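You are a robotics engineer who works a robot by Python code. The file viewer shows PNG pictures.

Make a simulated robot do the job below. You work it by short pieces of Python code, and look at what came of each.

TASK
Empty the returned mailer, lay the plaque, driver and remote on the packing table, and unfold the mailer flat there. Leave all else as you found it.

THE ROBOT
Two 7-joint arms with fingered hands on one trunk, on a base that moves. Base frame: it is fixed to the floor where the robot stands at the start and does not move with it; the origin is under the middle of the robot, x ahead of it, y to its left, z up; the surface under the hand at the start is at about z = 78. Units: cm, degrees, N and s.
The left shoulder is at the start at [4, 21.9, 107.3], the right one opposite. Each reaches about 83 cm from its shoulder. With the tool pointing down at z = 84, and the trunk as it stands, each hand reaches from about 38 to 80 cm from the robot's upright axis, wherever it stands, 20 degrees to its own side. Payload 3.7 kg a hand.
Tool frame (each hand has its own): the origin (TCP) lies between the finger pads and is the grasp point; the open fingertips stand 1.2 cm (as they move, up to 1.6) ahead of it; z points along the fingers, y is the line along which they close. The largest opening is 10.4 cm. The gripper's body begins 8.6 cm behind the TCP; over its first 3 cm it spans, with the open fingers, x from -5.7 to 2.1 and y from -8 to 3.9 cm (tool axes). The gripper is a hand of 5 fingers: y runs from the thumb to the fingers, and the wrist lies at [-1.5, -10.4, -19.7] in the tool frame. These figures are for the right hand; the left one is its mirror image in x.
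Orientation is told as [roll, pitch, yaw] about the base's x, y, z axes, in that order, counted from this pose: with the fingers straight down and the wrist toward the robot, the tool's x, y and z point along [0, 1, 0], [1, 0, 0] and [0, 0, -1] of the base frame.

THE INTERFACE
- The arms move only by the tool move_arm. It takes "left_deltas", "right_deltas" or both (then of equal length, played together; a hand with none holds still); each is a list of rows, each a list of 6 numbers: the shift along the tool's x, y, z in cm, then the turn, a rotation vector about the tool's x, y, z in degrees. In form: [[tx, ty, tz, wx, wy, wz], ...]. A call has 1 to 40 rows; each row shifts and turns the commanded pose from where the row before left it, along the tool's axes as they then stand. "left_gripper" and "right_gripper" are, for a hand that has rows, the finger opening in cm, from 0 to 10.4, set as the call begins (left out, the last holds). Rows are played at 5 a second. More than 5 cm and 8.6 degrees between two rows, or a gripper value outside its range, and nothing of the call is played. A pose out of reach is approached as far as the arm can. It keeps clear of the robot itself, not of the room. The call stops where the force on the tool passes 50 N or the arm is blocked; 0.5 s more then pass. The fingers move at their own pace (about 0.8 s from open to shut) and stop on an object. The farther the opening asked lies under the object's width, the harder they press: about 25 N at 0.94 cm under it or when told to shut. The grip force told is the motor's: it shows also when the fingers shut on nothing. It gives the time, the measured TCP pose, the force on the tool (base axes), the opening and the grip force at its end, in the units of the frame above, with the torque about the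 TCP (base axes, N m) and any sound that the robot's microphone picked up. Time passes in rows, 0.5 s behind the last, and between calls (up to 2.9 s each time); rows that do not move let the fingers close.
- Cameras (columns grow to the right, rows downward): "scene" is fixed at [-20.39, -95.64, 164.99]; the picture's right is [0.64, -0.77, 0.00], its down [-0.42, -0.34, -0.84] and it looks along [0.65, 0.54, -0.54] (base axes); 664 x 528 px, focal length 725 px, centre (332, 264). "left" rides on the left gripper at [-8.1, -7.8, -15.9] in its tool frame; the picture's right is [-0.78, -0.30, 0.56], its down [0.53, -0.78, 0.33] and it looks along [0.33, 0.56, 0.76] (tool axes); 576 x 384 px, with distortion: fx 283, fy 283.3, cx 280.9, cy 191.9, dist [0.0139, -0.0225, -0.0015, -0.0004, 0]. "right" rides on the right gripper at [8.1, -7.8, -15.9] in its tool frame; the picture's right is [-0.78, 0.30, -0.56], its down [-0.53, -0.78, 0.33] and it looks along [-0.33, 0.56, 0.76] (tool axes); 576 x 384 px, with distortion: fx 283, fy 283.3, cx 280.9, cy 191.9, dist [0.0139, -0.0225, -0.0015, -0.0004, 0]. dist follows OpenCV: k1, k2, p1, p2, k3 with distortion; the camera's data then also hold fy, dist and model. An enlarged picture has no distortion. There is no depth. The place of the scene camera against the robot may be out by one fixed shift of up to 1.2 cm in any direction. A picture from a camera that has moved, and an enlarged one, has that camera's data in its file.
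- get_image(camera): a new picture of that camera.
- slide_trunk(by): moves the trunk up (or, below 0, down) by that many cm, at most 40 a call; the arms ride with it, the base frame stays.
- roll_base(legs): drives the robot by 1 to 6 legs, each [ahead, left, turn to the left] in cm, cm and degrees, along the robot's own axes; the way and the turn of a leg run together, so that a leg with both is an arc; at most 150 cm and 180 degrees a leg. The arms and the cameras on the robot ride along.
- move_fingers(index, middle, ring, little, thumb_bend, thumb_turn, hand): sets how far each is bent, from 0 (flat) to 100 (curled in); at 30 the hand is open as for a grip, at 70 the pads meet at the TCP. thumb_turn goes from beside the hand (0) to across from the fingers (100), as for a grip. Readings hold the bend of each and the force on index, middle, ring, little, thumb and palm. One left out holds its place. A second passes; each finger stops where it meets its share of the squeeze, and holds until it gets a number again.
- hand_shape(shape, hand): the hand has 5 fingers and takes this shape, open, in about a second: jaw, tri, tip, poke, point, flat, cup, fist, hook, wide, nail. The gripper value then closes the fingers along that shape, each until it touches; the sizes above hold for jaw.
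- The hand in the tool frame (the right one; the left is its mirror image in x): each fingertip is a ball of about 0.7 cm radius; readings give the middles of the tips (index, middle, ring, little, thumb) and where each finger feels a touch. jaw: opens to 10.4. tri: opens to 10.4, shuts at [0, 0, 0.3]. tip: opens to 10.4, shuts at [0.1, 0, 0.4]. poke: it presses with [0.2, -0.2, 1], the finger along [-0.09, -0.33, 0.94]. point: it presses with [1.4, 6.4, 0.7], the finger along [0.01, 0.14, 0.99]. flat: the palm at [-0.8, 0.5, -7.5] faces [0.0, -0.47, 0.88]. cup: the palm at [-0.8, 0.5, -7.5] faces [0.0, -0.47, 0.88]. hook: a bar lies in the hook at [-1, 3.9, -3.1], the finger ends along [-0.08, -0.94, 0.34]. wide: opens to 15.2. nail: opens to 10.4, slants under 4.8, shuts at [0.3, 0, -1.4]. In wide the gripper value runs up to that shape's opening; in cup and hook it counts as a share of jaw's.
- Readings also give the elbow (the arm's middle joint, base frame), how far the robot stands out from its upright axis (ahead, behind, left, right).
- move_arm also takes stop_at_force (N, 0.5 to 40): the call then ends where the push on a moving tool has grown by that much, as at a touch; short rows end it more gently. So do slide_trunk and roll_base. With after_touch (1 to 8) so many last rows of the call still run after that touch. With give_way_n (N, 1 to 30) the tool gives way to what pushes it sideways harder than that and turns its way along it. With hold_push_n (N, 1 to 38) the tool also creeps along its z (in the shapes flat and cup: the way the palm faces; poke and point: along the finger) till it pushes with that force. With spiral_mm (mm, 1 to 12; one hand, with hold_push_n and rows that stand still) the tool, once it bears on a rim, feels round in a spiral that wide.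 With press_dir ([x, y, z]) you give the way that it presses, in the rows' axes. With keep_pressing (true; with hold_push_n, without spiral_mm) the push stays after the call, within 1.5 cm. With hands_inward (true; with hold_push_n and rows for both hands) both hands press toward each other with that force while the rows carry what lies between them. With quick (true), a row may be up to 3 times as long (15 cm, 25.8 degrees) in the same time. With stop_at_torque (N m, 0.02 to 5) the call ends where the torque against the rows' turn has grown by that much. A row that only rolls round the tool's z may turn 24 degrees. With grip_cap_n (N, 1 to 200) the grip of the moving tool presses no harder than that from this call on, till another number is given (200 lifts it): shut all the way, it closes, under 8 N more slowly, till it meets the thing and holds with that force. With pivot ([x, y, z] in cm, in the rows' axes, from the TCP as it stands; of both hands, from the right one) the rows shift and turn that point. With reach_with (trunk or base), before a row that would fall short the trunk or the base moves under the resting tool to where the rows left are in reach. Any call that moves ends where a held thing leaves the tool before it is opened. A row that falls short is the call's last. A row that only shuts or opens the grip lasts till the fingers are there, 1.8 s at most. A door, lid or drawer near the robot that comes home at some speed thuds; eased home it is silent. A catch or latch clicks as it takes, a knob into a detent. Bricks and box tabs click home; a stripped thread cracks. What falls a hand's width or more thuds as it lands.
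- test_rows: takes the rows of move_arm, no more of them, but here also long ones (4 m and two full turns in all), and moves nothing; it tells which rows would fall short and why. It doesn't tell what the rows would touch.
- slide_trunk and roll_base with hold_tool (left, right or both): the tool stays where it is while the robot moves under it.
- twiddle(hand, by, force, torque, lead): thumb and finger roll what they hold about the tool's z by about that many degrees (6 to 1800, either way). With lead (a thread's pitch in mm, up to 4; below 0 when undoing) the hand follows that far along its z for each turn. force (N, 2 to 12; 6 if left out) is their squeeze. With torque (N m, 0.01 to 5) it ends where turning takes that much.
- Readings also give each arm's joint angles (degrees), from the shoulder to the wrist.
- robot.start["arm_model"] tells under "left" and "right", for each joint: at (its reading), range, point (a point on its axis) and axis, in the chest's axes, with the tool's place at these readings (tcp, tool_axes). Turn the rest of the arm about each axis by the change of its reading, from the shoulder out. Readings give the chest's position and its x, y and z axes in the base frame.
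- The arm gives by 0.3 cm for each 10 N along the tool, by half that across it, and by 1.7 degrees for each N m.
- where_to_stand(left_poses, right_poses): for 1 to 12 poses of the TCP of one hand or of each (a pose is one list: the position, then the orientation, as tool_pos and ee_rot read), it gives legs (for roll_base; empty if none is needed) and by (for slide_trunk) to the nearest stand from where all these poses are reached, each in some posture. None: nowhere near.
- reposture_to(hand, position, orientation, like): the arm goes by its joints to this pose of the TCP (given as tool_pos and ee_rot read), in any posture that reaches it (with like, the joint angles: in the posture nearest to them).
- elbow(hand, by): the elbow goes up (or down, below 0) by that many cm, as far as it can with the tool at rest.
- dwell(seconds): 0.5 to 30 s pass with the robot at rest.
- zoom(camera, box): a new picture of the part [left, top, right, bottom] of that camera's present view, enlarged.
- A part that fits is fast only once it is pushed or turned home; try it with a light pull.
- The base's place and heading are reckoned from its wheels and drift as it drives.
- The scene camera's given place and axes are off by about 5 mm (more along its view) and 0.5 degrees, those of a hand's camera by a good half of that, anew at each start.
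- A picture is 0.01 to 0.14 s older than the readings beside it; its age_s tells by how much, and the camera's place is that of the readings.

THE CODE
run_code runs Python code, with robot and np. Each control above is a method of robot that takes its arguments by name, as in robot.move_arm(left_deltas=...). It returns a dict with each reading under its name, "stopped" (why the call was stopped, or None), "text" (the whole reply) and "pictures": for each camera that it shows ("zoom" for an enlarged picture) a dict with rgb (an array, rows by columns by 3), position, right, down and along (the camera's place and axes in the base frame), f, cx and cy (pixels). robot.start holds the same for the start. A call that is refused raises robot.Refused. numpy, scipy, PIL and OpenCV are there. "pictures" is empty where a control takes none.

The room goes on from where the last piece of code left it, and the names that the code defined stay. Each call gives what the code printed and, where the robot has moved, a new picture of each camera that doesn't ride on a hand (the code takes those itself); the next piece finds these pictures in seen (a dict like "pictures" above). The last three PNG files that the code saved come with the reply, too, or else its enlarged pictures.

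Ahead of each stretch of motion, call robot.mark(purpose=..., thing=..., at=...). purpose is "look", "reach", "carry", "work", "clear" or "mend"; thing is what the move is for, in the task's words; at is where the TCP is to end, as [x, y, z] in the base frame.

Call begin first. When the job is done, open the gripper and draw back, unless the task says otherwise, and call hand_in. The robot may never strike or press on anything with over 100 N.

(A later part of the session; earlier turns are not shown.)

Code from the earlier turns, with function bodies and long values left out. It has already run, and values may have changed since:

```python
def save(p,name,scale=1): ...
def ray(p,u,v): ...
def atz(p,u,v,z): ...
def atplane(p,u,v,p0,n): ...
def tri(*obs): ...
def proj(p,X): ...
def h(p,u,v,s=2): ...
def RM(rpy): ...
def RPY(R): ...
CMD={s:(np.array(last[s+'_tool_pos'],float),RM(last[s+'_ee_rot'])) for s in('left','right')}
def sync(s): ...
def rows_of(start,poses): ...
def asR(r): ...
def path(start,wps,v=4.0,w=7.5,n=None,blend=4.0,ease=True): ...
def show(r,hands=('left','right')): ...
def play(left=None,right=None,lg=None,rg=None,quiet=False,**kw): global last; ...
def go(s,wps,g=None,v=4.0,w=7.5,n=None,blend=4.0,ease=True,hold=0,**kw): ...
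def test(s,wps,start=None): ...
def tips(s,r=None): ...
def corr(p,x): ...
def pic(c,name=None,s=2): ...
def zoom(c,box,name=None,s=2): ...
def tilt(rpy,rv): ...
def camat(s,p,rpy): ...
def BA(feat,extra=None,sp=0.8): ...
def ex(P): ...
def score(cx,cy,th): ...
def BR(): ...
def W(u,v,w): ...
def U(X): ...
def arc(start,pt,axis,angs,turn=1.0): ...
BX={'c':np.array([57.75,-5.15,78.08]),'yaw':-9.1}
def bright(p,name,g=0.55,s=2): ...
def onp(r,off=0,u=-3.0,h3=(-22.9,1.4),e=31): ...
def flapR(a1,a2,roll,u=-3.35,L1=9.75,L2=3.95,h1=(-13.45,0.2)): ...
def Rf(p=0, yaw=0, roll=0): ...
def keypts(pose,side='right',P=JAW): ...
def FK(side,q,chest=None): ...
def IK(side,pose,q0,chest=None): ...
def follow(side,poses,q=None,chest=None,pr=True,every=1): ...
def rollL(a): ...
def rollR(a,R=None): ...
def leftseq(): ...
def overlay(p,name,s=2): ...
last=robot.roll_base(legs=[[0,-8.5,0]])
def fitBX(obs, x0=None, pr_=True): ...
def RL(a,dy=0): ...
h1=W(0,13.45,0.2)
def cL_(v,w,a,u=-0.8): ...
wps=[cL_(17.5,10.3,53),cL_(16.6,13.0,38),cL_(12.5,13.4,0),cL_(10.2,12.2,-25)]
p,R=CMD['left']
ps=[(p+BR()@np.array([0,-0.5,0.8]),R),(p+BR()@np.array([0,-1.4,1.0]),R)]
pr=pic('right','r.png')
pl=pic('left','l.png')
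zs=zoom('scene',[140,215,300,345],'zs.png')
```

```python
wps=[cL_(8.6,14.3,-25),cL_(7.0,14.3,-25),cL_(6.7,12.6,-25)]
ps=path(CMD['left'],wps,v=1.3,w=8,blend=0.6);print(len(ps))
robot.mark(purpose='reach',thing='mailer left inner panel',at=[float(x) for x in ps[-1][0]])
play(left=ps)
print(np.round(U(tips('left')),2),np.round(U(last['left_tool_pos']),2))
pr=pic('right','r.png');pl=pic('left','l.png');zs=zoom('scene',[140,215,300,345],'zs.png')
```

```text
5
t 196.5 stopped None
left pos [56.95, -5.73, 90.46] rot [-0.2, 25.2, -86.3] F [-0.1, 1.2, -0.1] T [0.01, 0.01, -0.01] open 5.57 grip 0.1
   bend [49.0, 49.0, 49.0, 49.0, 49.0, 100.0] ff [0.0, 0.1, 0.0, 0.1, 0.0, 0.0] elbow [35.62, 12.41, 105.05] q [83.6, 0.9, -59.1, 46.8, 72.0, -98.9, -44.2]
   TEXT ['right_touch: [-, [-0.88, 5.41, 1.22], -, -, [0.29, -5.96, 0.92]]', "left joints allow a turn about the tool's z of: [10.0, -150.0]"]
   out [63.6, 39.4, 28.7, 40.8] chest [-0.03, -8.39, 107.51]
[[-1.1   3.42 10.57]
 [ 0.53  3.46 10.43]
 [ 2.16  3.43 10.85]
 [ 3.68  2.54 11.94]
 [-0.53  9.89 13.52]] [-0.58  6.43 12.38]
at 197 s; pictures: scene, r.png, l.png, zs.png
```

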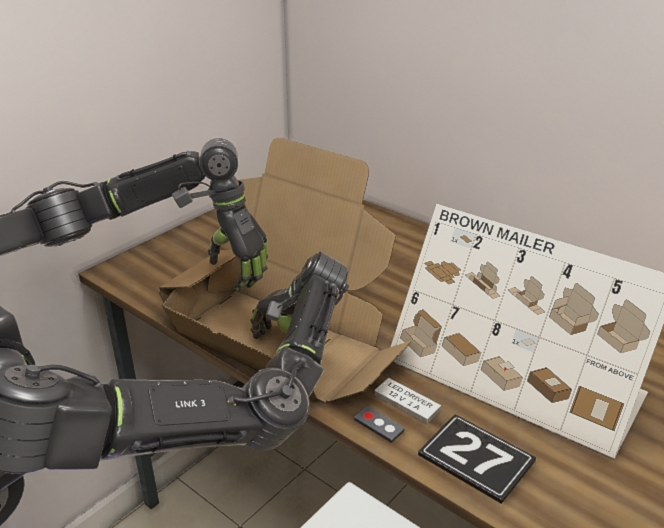

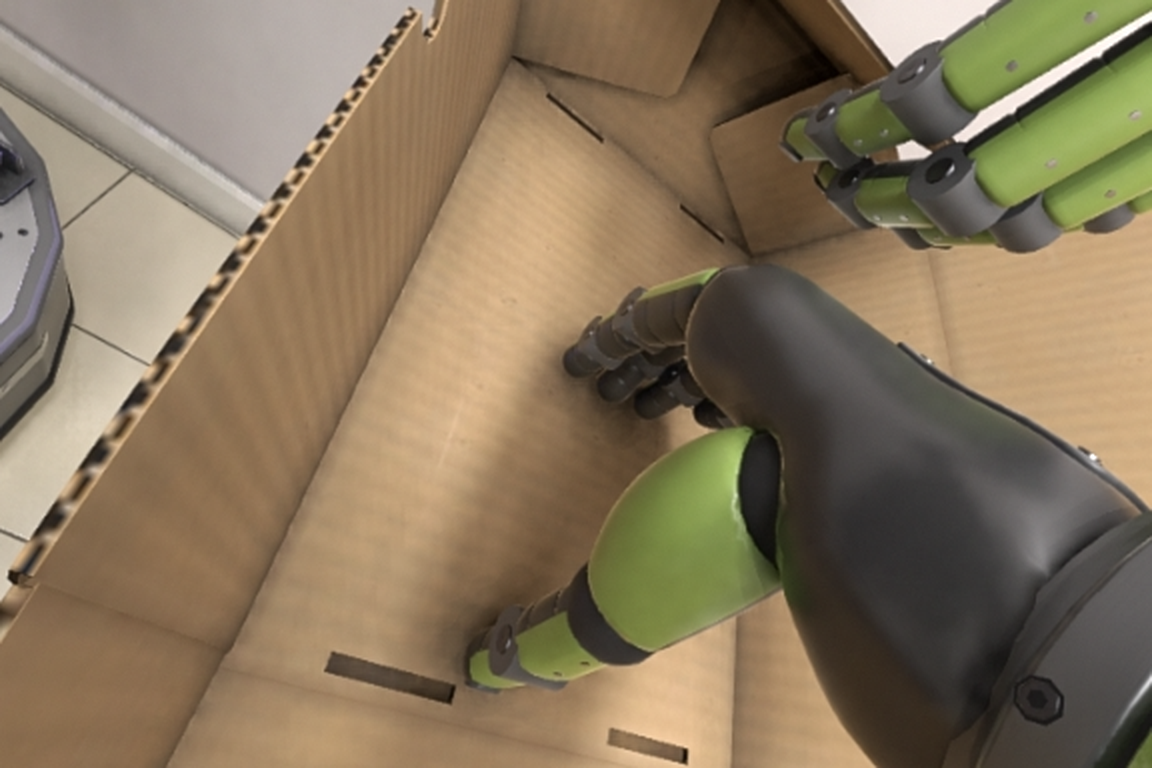

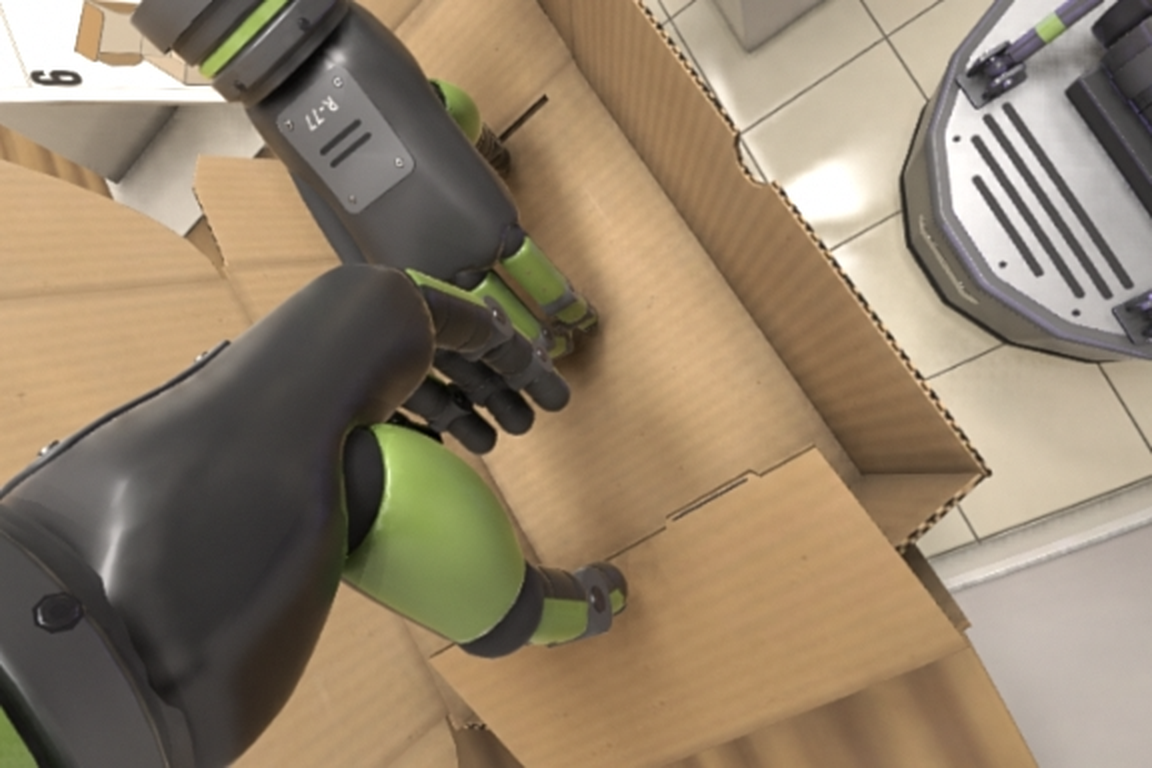

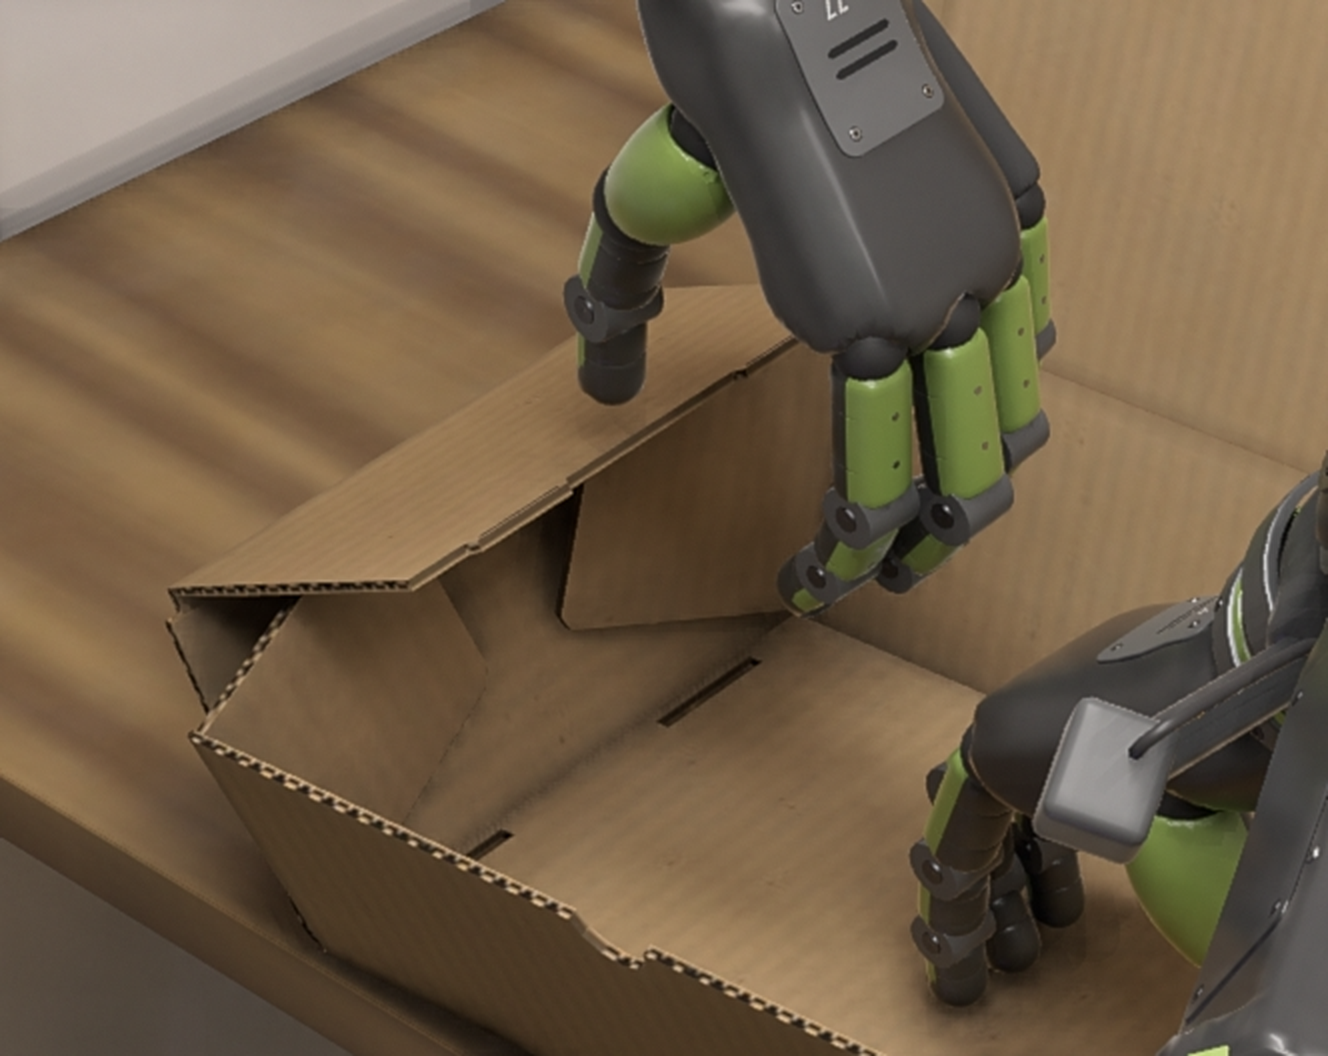

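```python
for nm,obs in {
 'free front':[h(zs,412,585),h(pl,815,447)],
 'fold front':[h(zs,172,591),h(pl,970,645)],
 'h2 front':[h(zs,168,622),h(pl,965,628)],
 'tab':[h(zs,572,488),h(pl,667,517)],
 'front wall top left':[h(zs,193,738),h(pl,990,473)],
 'front ear low':[h(zs,487,668),h(pr,680,92)],
 'back ear low':[h(zs,565,625),h(pr,713,128)],
}.items():
    X,e=tri(*obs);print(nm,np.round(U(X),2),e)
print(np.round(U(atplane(*h(zs,665,289),W(8.4,0,0),BR()[:,0])),2))
```

```text
free front [-7.87  9.43 11.47] [0.05, 0.05]
fold front [-8.25 17.64  8.3 ] [0.02, 0.02]
h2 front [-8.46 17.55  7.52] [0.08, 0.08]
tab [-2.81  9.15 11.6 ] [0.09, 0.09]
front wall top left [-11.76  13.25   7.82] [0.0, 0.0]
front ear low [-1.69 14.08  4.05] [0.23, 0.23]
back ear low [ 0.63 13.63  4.17] [0.19, 0.19]
[ 8.4  17.04  8.79]
at 197 s; pictures: none, as the robot has not moved
```

```python
wps=[cL_(8.6,12.6,-34),cL_(11.5,11.9,-35),cL_(14.0,12.2,-35)]
ps=path(CMD['left'],wps,v=1.5,w=6,blend=0.8);print(len(ps))
robot.mark(purpose='reach',thing='mailer left inner panel',at=[float(x) for x in ps[-1][0]])
play(left=ps,lg=3.5,stop_at_force=6)
if not last['stopped']: play(left=[CMD['left']],lg=0,grip_cap_n=22)
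print(np.round(U(tips('left')),2),np.round(U(last['left_tool_pos']),2))
pr=pic('right','r.png');pl=pic('left','l.png');zs=zoom('scene',[140,215,300,345],'zs.png')
```

```text
7
t 200.0 stopped None
left pos [56.46, 1.87, 89.71] rot [-0.3, 34.7, -86.4] F [-0.4, -0.3, -0.3] T [0.03, -0.04, 0.0] open 3.54 grip 0.0
   bend [56.0, 57.0, 56.0, 56.0, 56.0, 100.0] ff [0.1, 0.0, 0.0, 0.2, 0.0, 0.1] elbow [35.48, 16.24, 105.47] q [84.2, 8.7, -66.3, 53.3, 73.1, -103.1, -44.9]
   TEXT ['right_touch: [-, [-0.65, 5.43, 1.14], -, -, [0.28, -5.99, 0.88]]', "left joints allow a turn about the tool's z of: [20.0, -160.0]"]
   out [63.4, 39.3, 32.8, 40.8] chest [-0.08, -8.41, 107.66]
t 201.9 stopped None
left pos [56.47, 1.87, 89.72] rot [-0.2, 34.8, -86.4] F [0.2, 0.4, 0.2] T [0.03, 0.01, -0.03] open 0.17 grip 22.6
   bend [70.0, 70.0, 69.0, 61.0, 68.0, 100.0] ff [6.2, 4.7, 0.1, 0.1, 10.6, 0.0] elbow [35.48, 16.24, 105.47] q [84.2, 8.6, -66.3, 53.2, 73.0, -103.1, -44.9]
   TEXT ['left_touch: [[-0.58, 0.21, 0.22], [1.12, 0.12, 0.29], -, -, [0.01, -0.13, 0.38]]', 'right_touch: [-, [-0.79, 5.42, 1.26], -, -, [0.3, -5.99, 0.91]]', "left joints allow a turn about the tool's z of: [20.0, -160.0]"]
   out [63.4, 39.3, 32.7, 40.8] chest [-0.08, -8.41, 107.66]
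[[-1.14 13.7  10.99]
 [ 0.57 13.72 10.97]
 [ 2.13 13.24 11.06]
 [ 3.82 11.65 11.49]
 [-0.55 14.76 11.86]] [-0.53 14.04 11.64]
at 202 s; pictures: scene, r.png, l.png, zs.png
```

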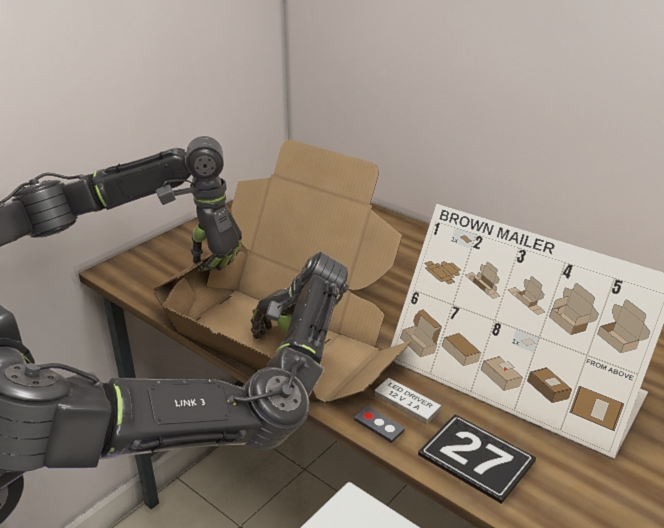

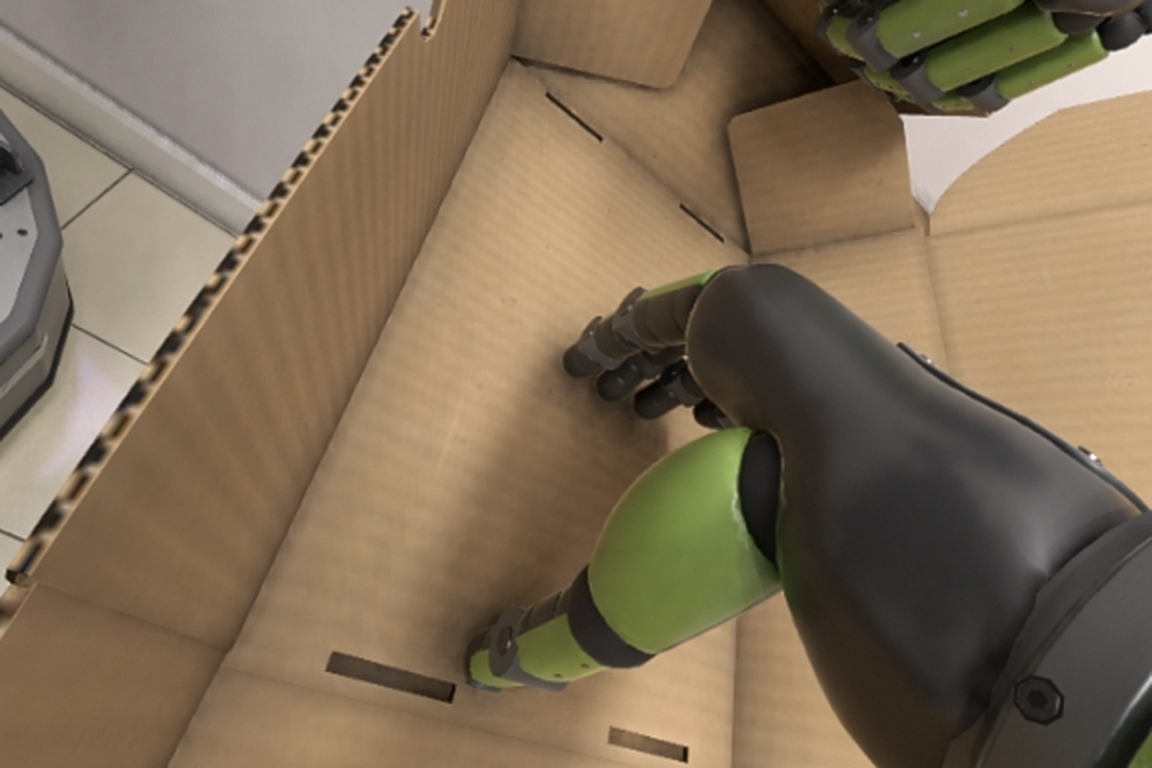

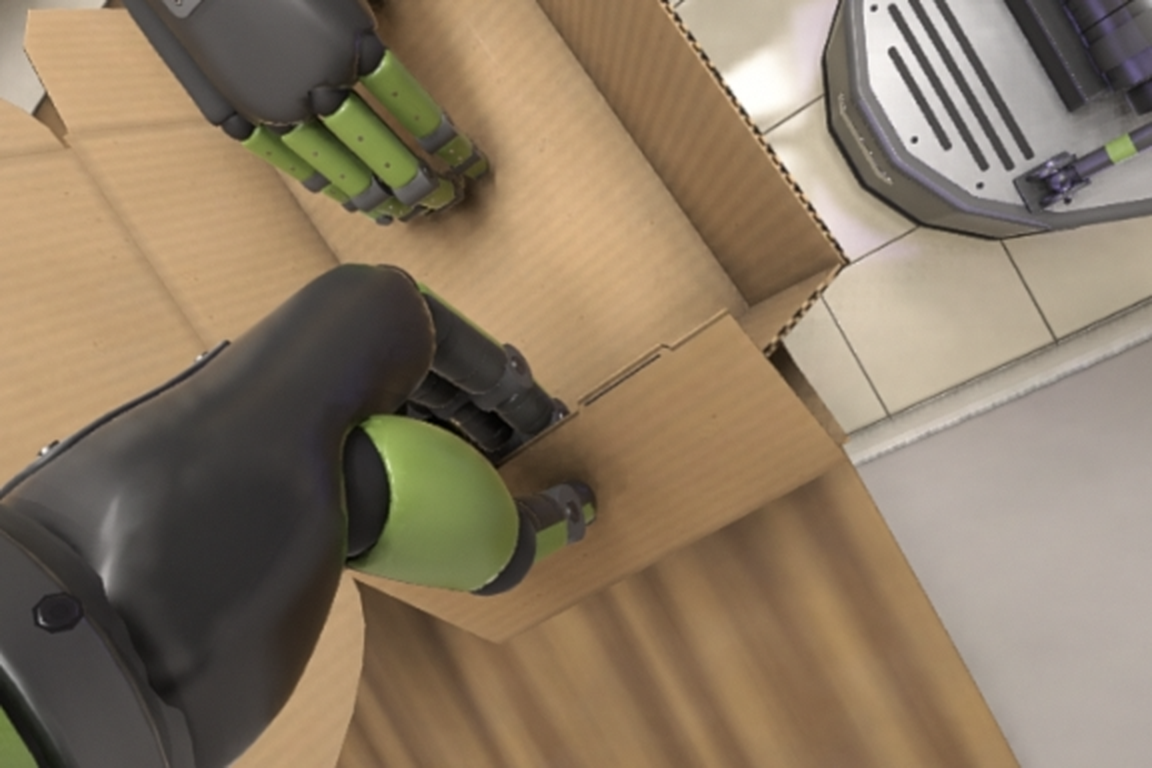

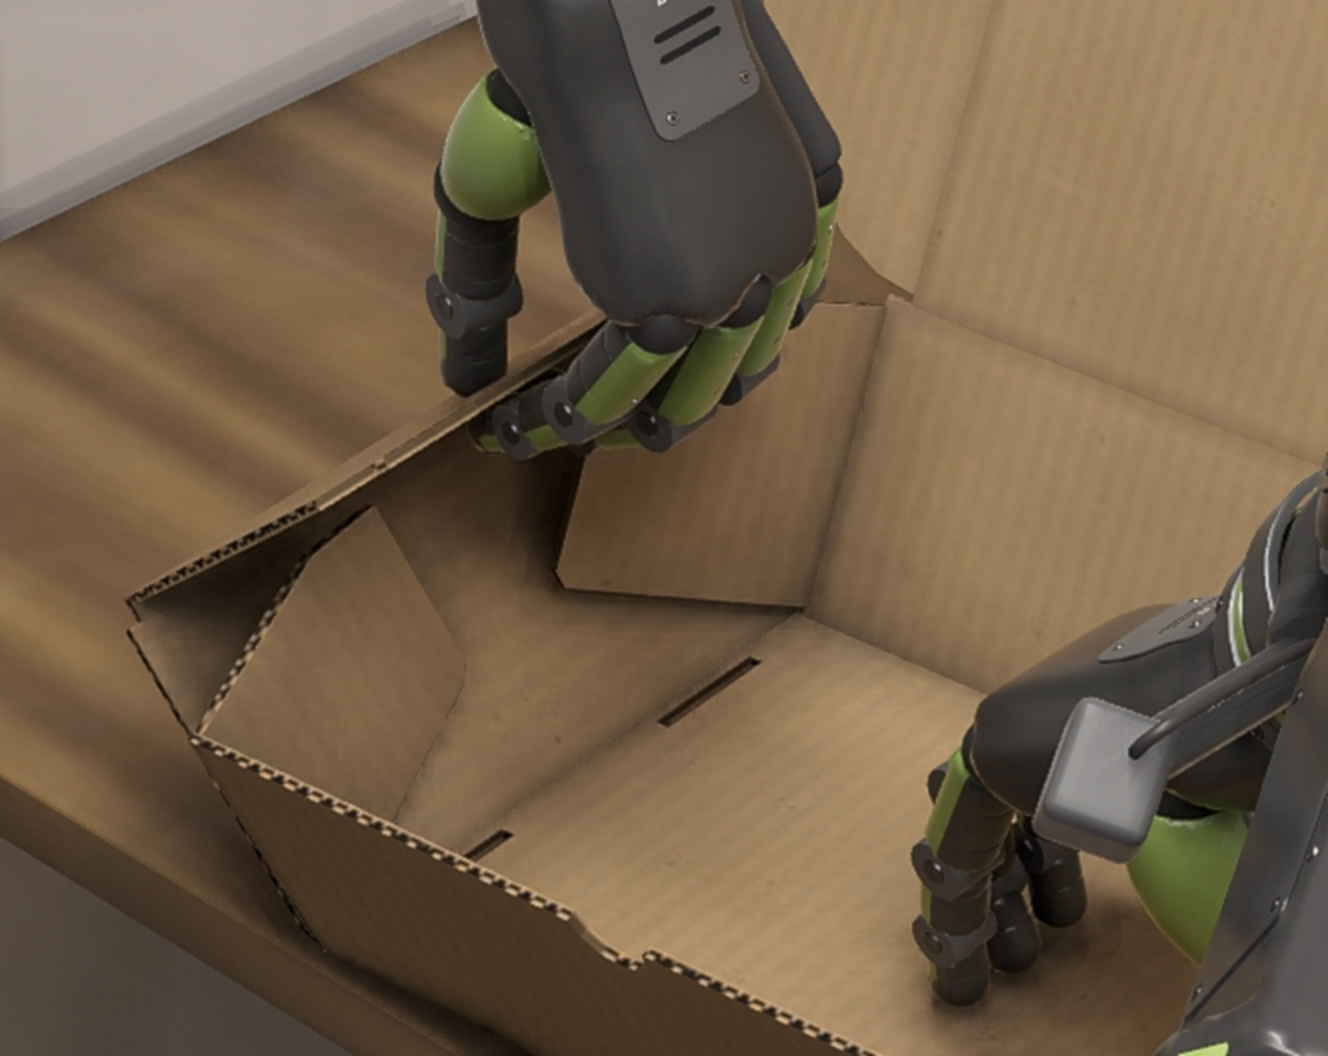

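```python
for nm,obs in {
 'free front':[h(zs,316,507),h(pl,726,312)],
 'fold front':[h(zs,130,601),h(pl,848,455)],
 'h2 front':[h(zs,130,632),h(pl,845,438)],
 'back wall top left':[h(zs,890,300),h(pr,922,215)],
 'back ear low':[h(zs,560,580),h(pr,731,120)],
 'front ear low':[h(zs,463,660),h(pr,676,82)],
}.items():
    X,e=tri(*obs);print(nm,np.round(U(X),2),e)
print(np.round(U(CMD['left'][0]),2))
```

```text
free front [-8.05 12.12 12.71] [0.09, 0.09]
fold front [-8.46 18.97  7.6 ] [0.01, 0.01]
h2 front [-8.76 18.64  6.98] [0.09, 0.09]
back wall top left [10.7  11.63  9.11] [0.25, 0.25]
back ear low [ 1.4  14.48  4.71] [0.13, 0.13]
front ear low [-1.84 14.8   3.99] [0.16, 0.16]
[-0.8 14.  12.2]
at 202 s; pictures: none, as the robot has not moved
```

```python
cTL=np.array([0,0.0,0.3])
def flapL(a1,a2,roll,u=-0.8,L1=9.24,L2=6.06,h1=(13.5,0.15),dr=0):
    a1,a2=np.radians([a1,a2]);R=rollL(roll)
    d=np.array([L1*np.cos(a1)+L2*np.cos(a2),L1*np.sin(a1)+L2*np.sin(a2)]);d*=1+dr/np.linalg.norm(d)
    return (W(u,h1[0]+d[0],h1[1]+d[1])-R@cTL,R)
dL=CMD['left'][0]-flapL(53.7,141,-35)[0];print(dL@BR(),(np.array(last['left_tool_pos'])-flapL(53.7,141,-35)[0])@BR())
ps=[];N=11
for i in range(1,N+1):
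    t=i/N;a1=53.7+(76-53.7)*t;a2=141+(79-141)*t;ro=-35+(27+35)*t
    p,R=flapL(a1,a2,ro,dr=-0.05*t);ps.append((p+dL,R))
robot.mark(purpose='work',thing='mailer left inner panel',at=[float(x) for x in ps[-1][0]])
play(left=ps,lg=0,grip_cap_n=200,stop_at_force=10)
print(np.round(U(tips('left')),2),np.round(U(last['left_tool_pos']),2),last['right_force'])
pr=pic('right','r.png');pl=pic('left','l.png');zs=zoom('scene',[130,195,300,345],'zs.png')
```

```text
[-0.   -0.09  0.54] [ 0.27 -0.05 -0.02]
t 204.7 stopped None
left pos [56.29, 4.48, 93.67] rot [0.0, -26.9, -86.0] F [3.0, 2.4, 3.2] T [0.13, 0.0, -0.02] open 0.05 grip 25.1
   bend [70.0, 70.0, 70.0, 67.0, 69.0, 100.0] ff [12.9, 8.9, 1.0, 1.0, 25.5, 0.1] elbow [29.63, 28.59, 96.42] q [63.3, 30.7, -35.5, 65.5, 108.3, -84.0, -61.5]
   TEXT ['left_touch: [[-0.79, 0.17, 0.24], [0.98, 0.1, 0.14], [2.67, 0.41, -0.34], [4.29, 0.71, -1.38], [-0.08, -0.18, 0.4]]', 'right_touch: [-, [-0.66, 5.29, 1.19], -, -, [0.31, -5.83, 0.99]]', "left joints allow a turn about the tool's z of: [50.0, -230.0]", 'the left forearm leant on something, up to 22 N']
   out [63.1, 39.3, 44.6, 40.9] chest [-0.04, -8.66, 107.69]
[[-1.26 15.96 15.55]
 [ 0.52 16.01 15.47]
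 [ 2.19 15.95 16.09]
 [ 3.77 16.03 17.18]
 [-0.69 17.2  15.03]] [-0.52 16.66 15.59] [1.9, 3.3, 31.5]
at 205 s; pictures: scene, r.png, l.png, zs.png
```

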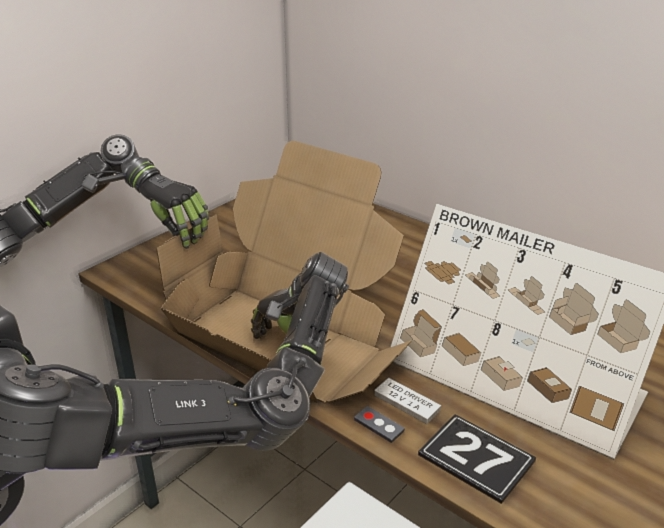

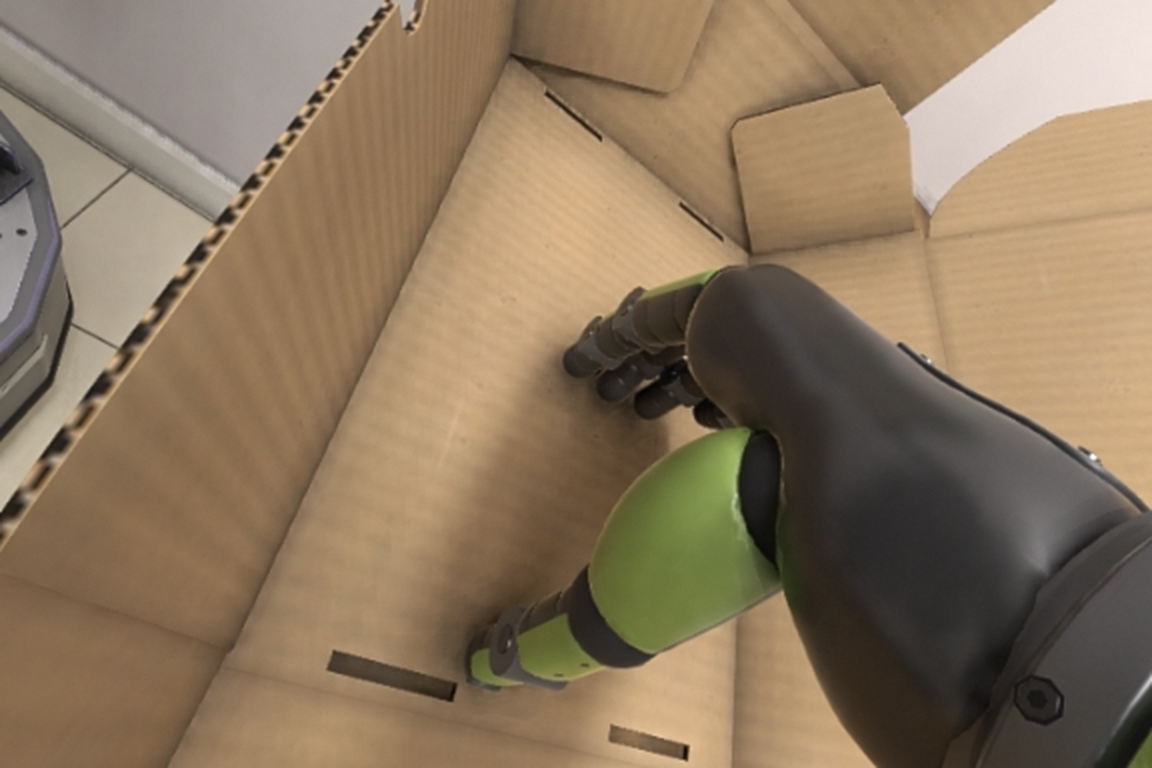

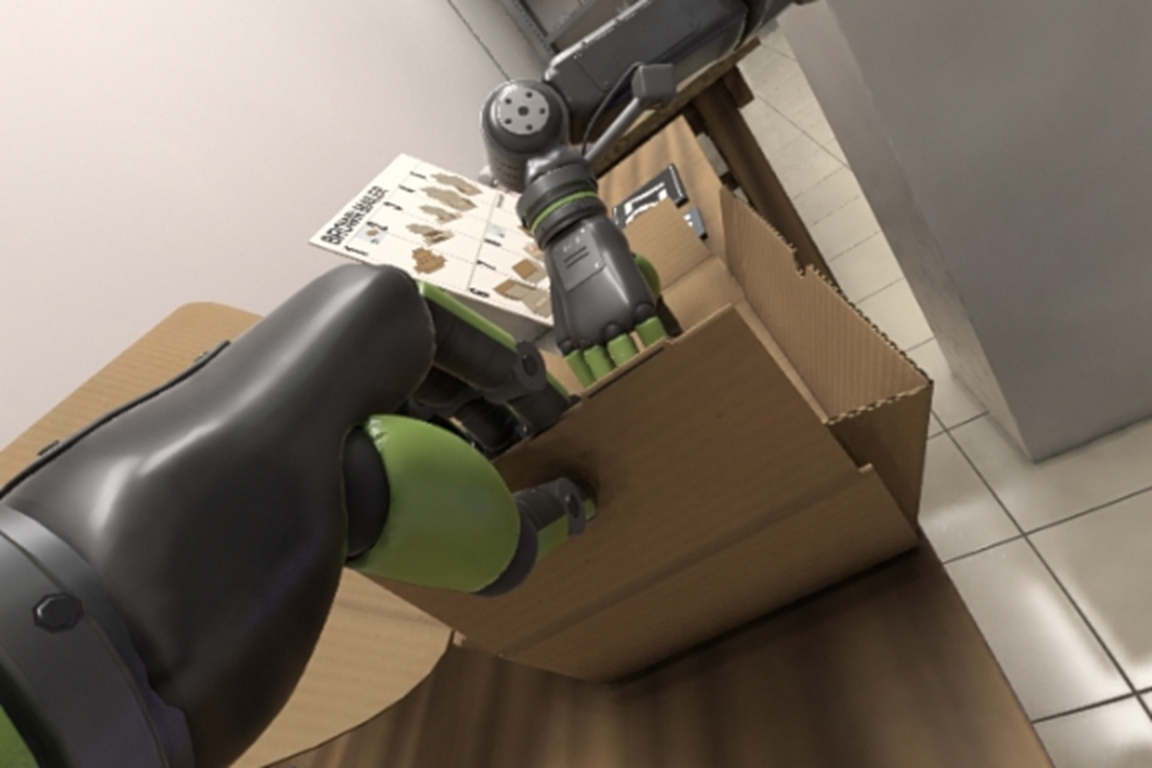

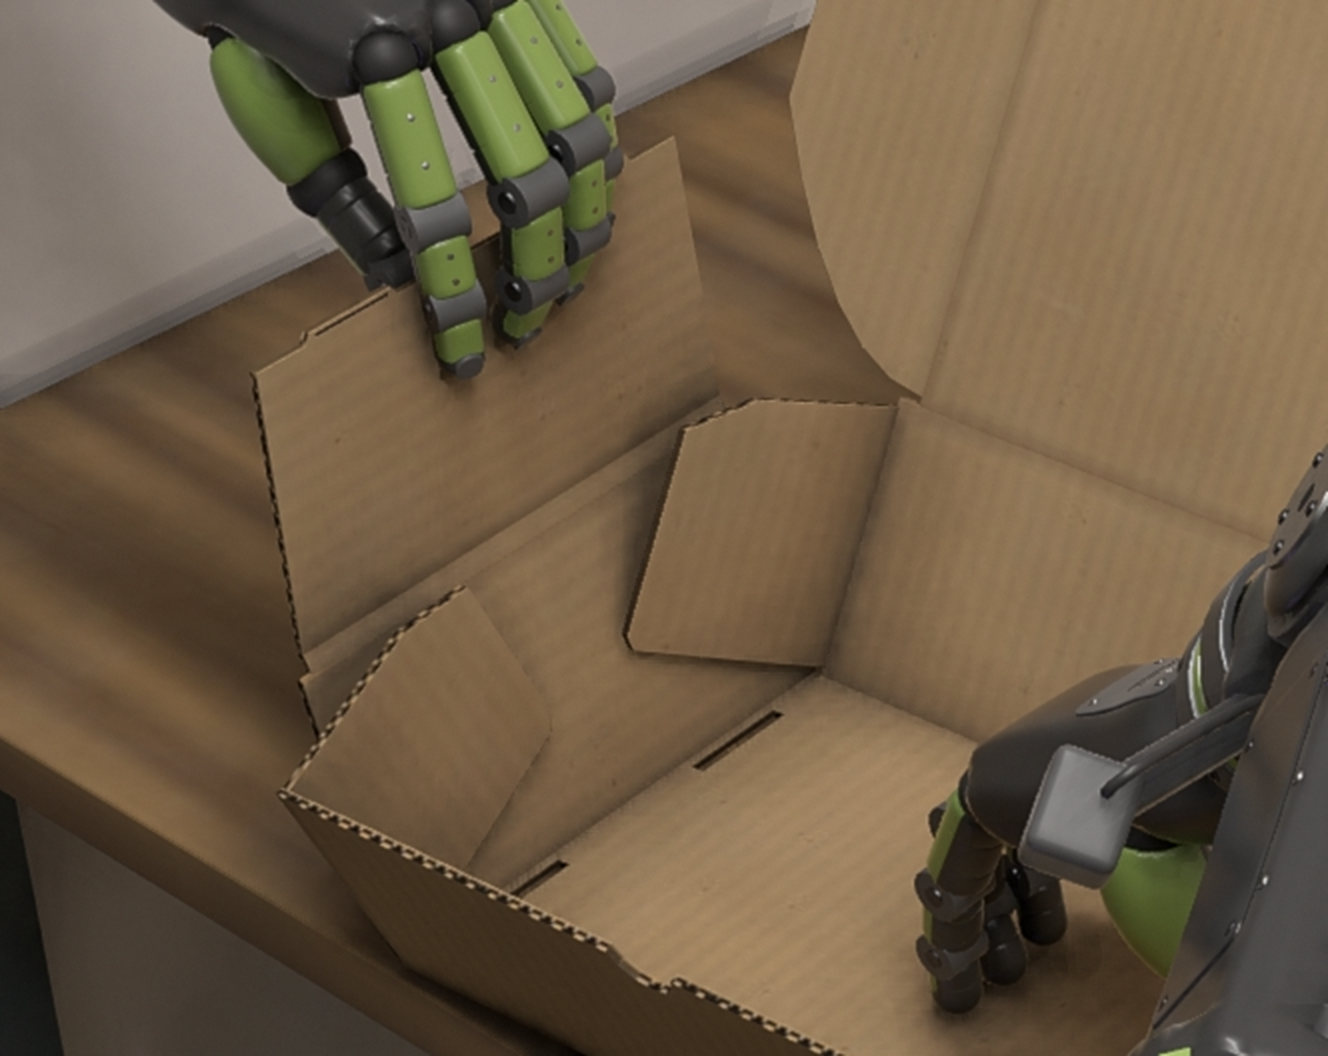

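```python
robot.mark(purpose='mend',thing='left elbow at the wall',at=[float(x) for x in last['left_tool_pos']])
last=robot.elbow(hand='left',by=-3.5);show(last,['left'])
print(np.round(U(tips('left')),2),np.round(U(last['left_tool_pos']),2),last['right_force'])
pl=pic('left','l.png');zs=zoom('scene',[130,195,300,345],'zs.png')
```

```text
t 206.2 stopped None
left pos [56.33, 4.77, 93.63] rot [0.1, -27.1, -86.3] F [1.8, 1.6, 2.4] T [0.09, 0.01, -0.04] open 0.1 grip 24.9
   bend [70.0, 70.0, 70.0, 69.0, 69.0, 100.0] ff [12.4, 10.0, 0.7, 0.7, 25.0, 0.0] elbow [30.8, 23.2, 93.2] q [57.9, 18.8, -11.6, 64.9, 87.6, -98.0, -60.1]
   TEXT ['left_touch: [[-0.71, 0.1, 0.15], [0.76, 0.14, 0.25], [2.74, 0.24, -0.35], [4.12, 0.65, -1.47], [-0.19, -0.16, 0.43]]', 'right_touch: [-, [-0.69, 5.23, 1.12], -, -, [0.29, -6.03, 0.84]]', 'the left forearm leant on something, up to 16 N']
   out [63.1, 39.3, 38.2, 40.7] chest [-0.14, -8.39, 107.62]
[[-1.19 16.3  15.45]
 [ 0.37 16.33 15.43]
 [ 2.24 16.22 16.05]
 [ 3.71 16.38 17.13]
 [-0.62 17.47 15.08]] [-0.46 16.94 15.55] [1.0, 2.2, 29.7]
at 206 s; pictures: scene, l.png, zs.png
```

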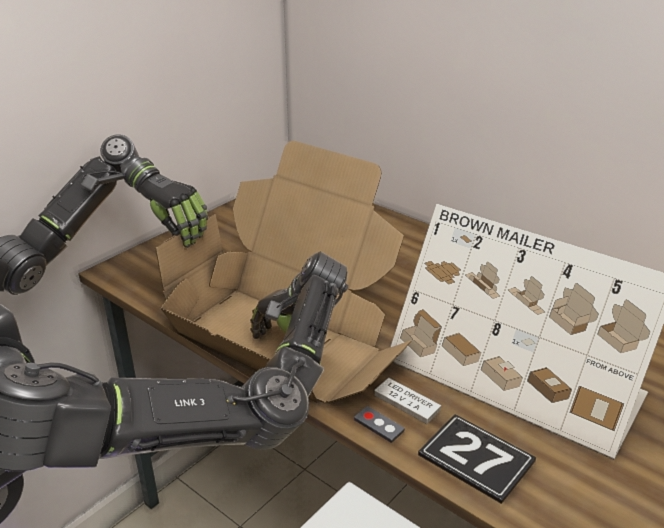

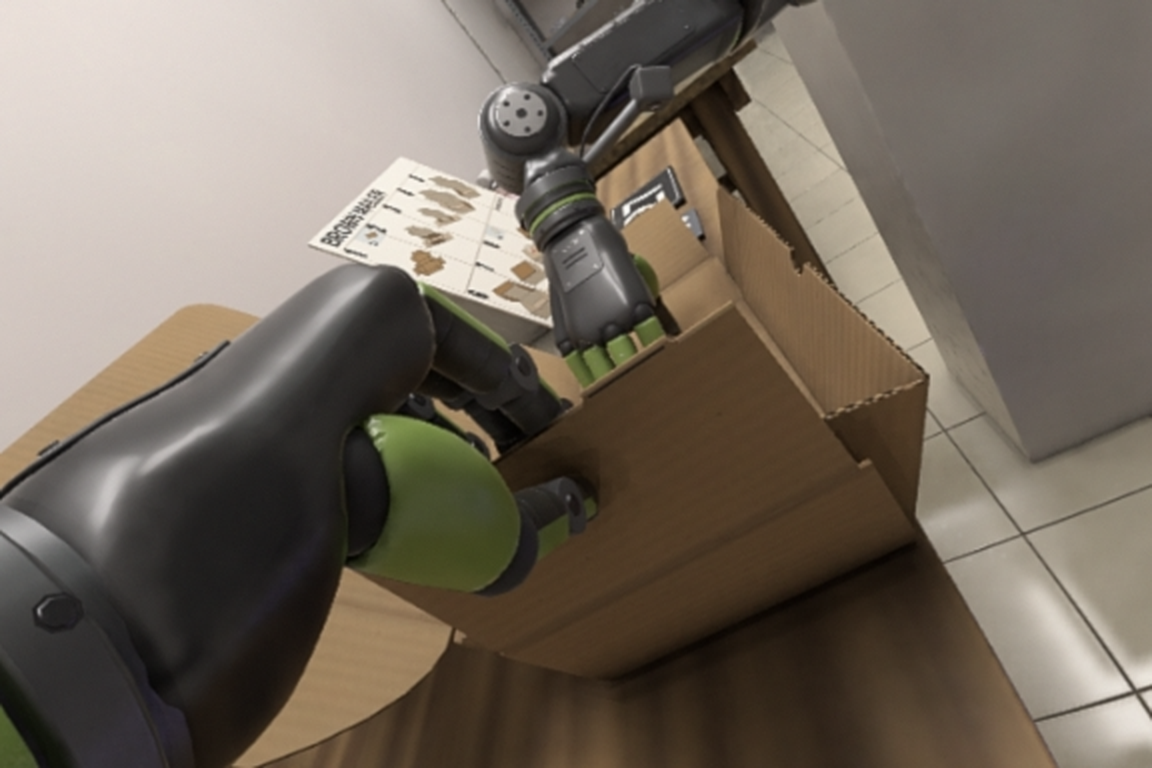

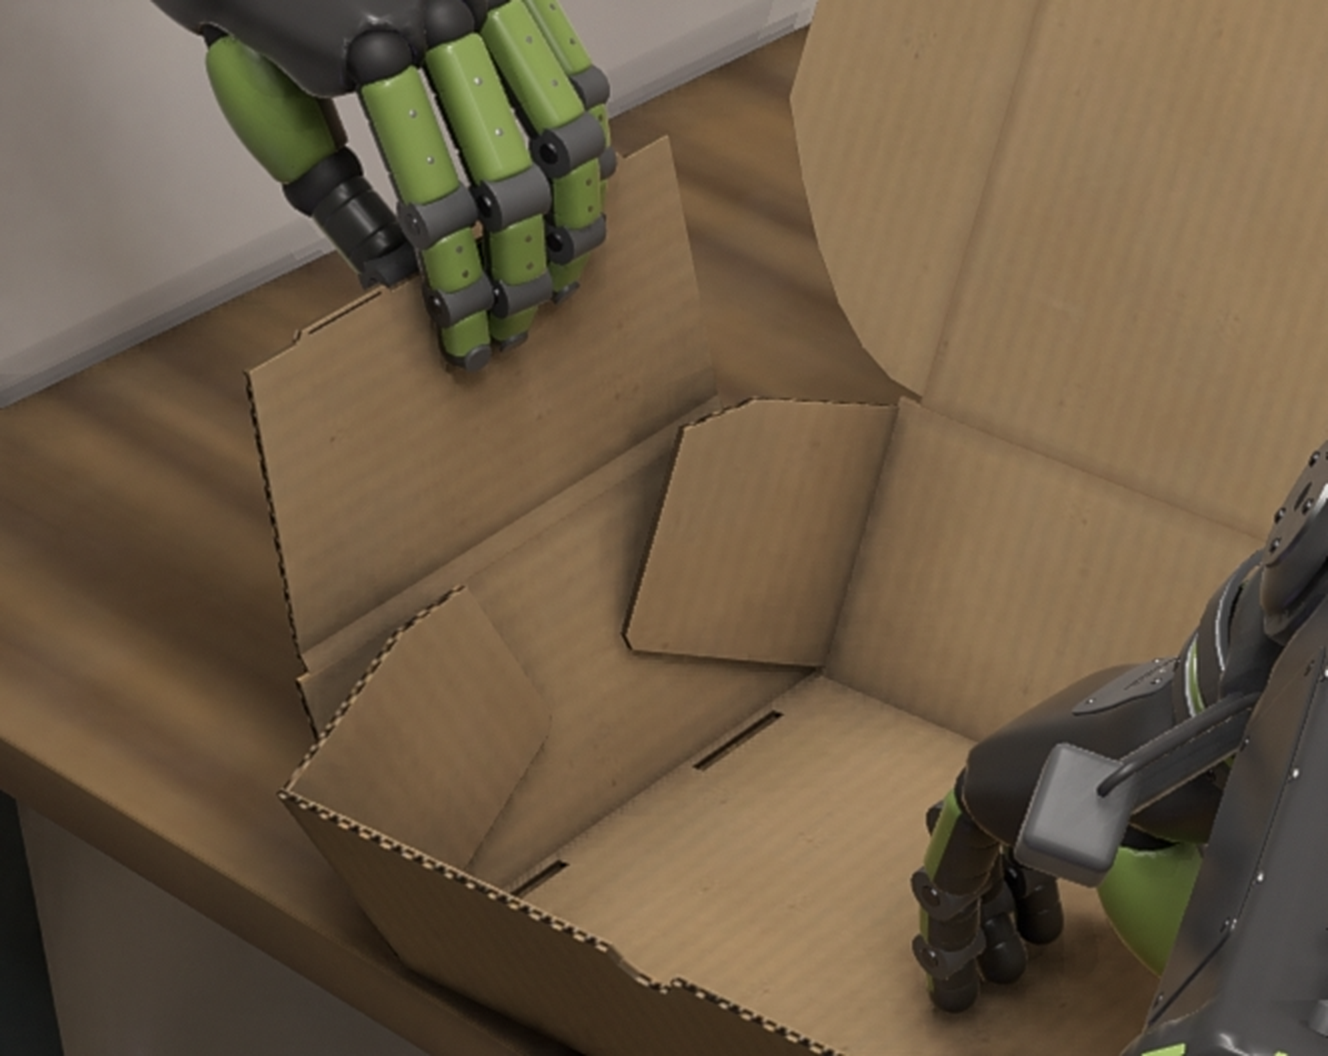

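```python
def joints(d):
    out={}
    for nm,obs in d.items():
        X,e=tri(*obs);out[nm]=U(X);print(nm,np.round(U(X),2),e)
    return out
J=joints({'free':[h(zs,247,373),h(pl,731,304)],'h3':[h(zs,302,660),h(pl,850,452)],'h2':[h(zs,299,682),h(pl,868,461)],'h1':[h(pl,916,541),h(zs,400,962)]})
def ang(a,b): d=b-a;return round(float(np.degrees(np.arctan2(d[2],abs(d[1]) if False else d[1]))),1),round(float(np.hypot(d[1],d[2])),2)
print(ang(np.array([0,13.5,0.15]),J['h2']),ang(J['h2'],J['h3']),ang(J['h3'],J['free']))
ps=[flapL(a1,a2,ro) for a1,a2,ro in[(76,79,27),(80,68,37),(84,58,46)]]
q=follow('left',ps)
q=follow('left',[cL_(19,14,35),cL_(22,10,20),cL_(24,5,5),cL_(26,1.5,0)],q=q)
```

```text
free [-8.1  16.84 17.69] [0.2, 0.2]
h3 [-8.53 15.67  9.18] [0.28, 0.28]
h2 [-8.79 15.73  8.51] [0.19, 0.19]
h1 [-8.62 13.41 -0.21] [0.18, 0.18]
(75.0, 8.65) (95.9, 0.68) (82.1, 8.59)
0 tcp [56.   4.8 93.4] err 0.0 elbow [30. 24. 93.] wrist [ 56.2  23.1 106.3] q [ 57.  19. -12.  66.  87. -98. -60.]
1 tcp [56.   5.4 93.2] err 0.0 elbow [29. 23. 91.] wrist [ 56.   25.6 102.7] q [ 53.  18.  -6.  63.  93. -97. -64.]
2 tcp [55.9  5.7 92.8] err 0.0 elbow [28. 23. 90.] wrist [55.9 27.2 99. ] q [ 50.  17.  -1.  60.  98. -96. -69.]
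0 tcp [55.9  6.8 92.1] err 0.0 elbow [29. 24. 91.] wrist [ 56.   26.7 102.3] q [ 53.  20.  -6.  63.  92. -98. -66.]
1 tcp [55.6  9.8 88.1] err 0.0 elbow [29. 26. 92.] wrist [ 56.   26.4 103.1] q [  55.   23.  -13.   63.   84. -100.  -67.]
2 tcp [55.5 11.8 83.1] err 0.0 elbow [28. 26. 92.] wrist [ 56.2  24.  101.8] q [  54.   24.  -21.   64.   75. -100.  -67.]
3 tcp [55.4 13.8 79.6] err 0.0 elbow [28. 27. 92.] wrist [56.1 24.3 99.3] q [ 53.  25. -23.  63.  72. -98. -70.]
at 206 s; pictures: none, as the robot has not moved
```

```python
kw=dict(L1=9.3,L2=6.2)
dL=CMD['left'][0]-flapL(76,81.5,27,**kw)[0];print(dL@BR(),(np.array(last['left_tool_pos'])-flapL(76,81.5,27,**kw)[0])@BR())
ps=[]
for a1,a2,ro,dr in[(77.5,77.5,31,0.08),(79,73,35,0.08),(80.5,68.5,39,0.02),(82,64,42.5,-0.04),(83.5,59.5,46,-0.08)]:
    p,R=flapL(a1,a2,ro,dr=dr,**kw);ps.append((p+dL,R))
robot.mark(purpose='work',thing='mailer left inner panel',at=[float(x) for x in ps[-1][0]])
play(left=ps,stop_at_force=10)
print(np.round(U(tips('left')),2),np.round(U(last['left_tool_pos']),2),last['right_force'])
pl=pic('left','l.png');zs=zoom('scene',[130,195,300,345],'zs.png')
```

```text
[-0.    0.13  0.25] [ 0.34  0.14 -0.02]
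t 207.7 stopped None
left pos [56.12, 5.89, 93.19] rot [0.7, -46.4, -86.7] F [-1.6, 1.9, 3.8] T [0.05, -0.05, -0.08] open 0.0 grip 25.0
   bend [71.0, 70.0, 70.0, 68.0, 69.0, 100.0] ff [12.9, 10.0, 0.8, 0.4, 24.2, 0.1] elbow [28.55, 23.21, 90.26] q [50.9, 17.5, -1.3, 60.4, 98.3, -96.4, -68.9]
   TEXT ['left_touch: [[-0.43, 0.13, 0.18], [1.31, 0.08, 0.19], [2.57, 0.44, -0.4], [4.13, 0.79, -1.4], [-0.08, -0.16, 0.36]]', 'right_touch: [-, [-0.68, 5.38, 1.2], -, -, [0.25, -5.91, 0.82]]', "left joints allow a turn about the tool's z of: [40.0, -240.0]"]
   out [63.0, 39.4, 40.1, 40.8] chest [-0.13, -8.27, 107.65]
[[-1.01 17.49 15.23]
 [ 0.7  17.4  15.31]
 [ 2.06 17.61 15.74]
 [ 3.58 18.1  16.85]
 [-0.66 18.42 14.43]] [-0.6  18.08 15.11] [1.6, 0.3, 30.5]
at 208 s; pictures: scene, l.png, zs.png
```

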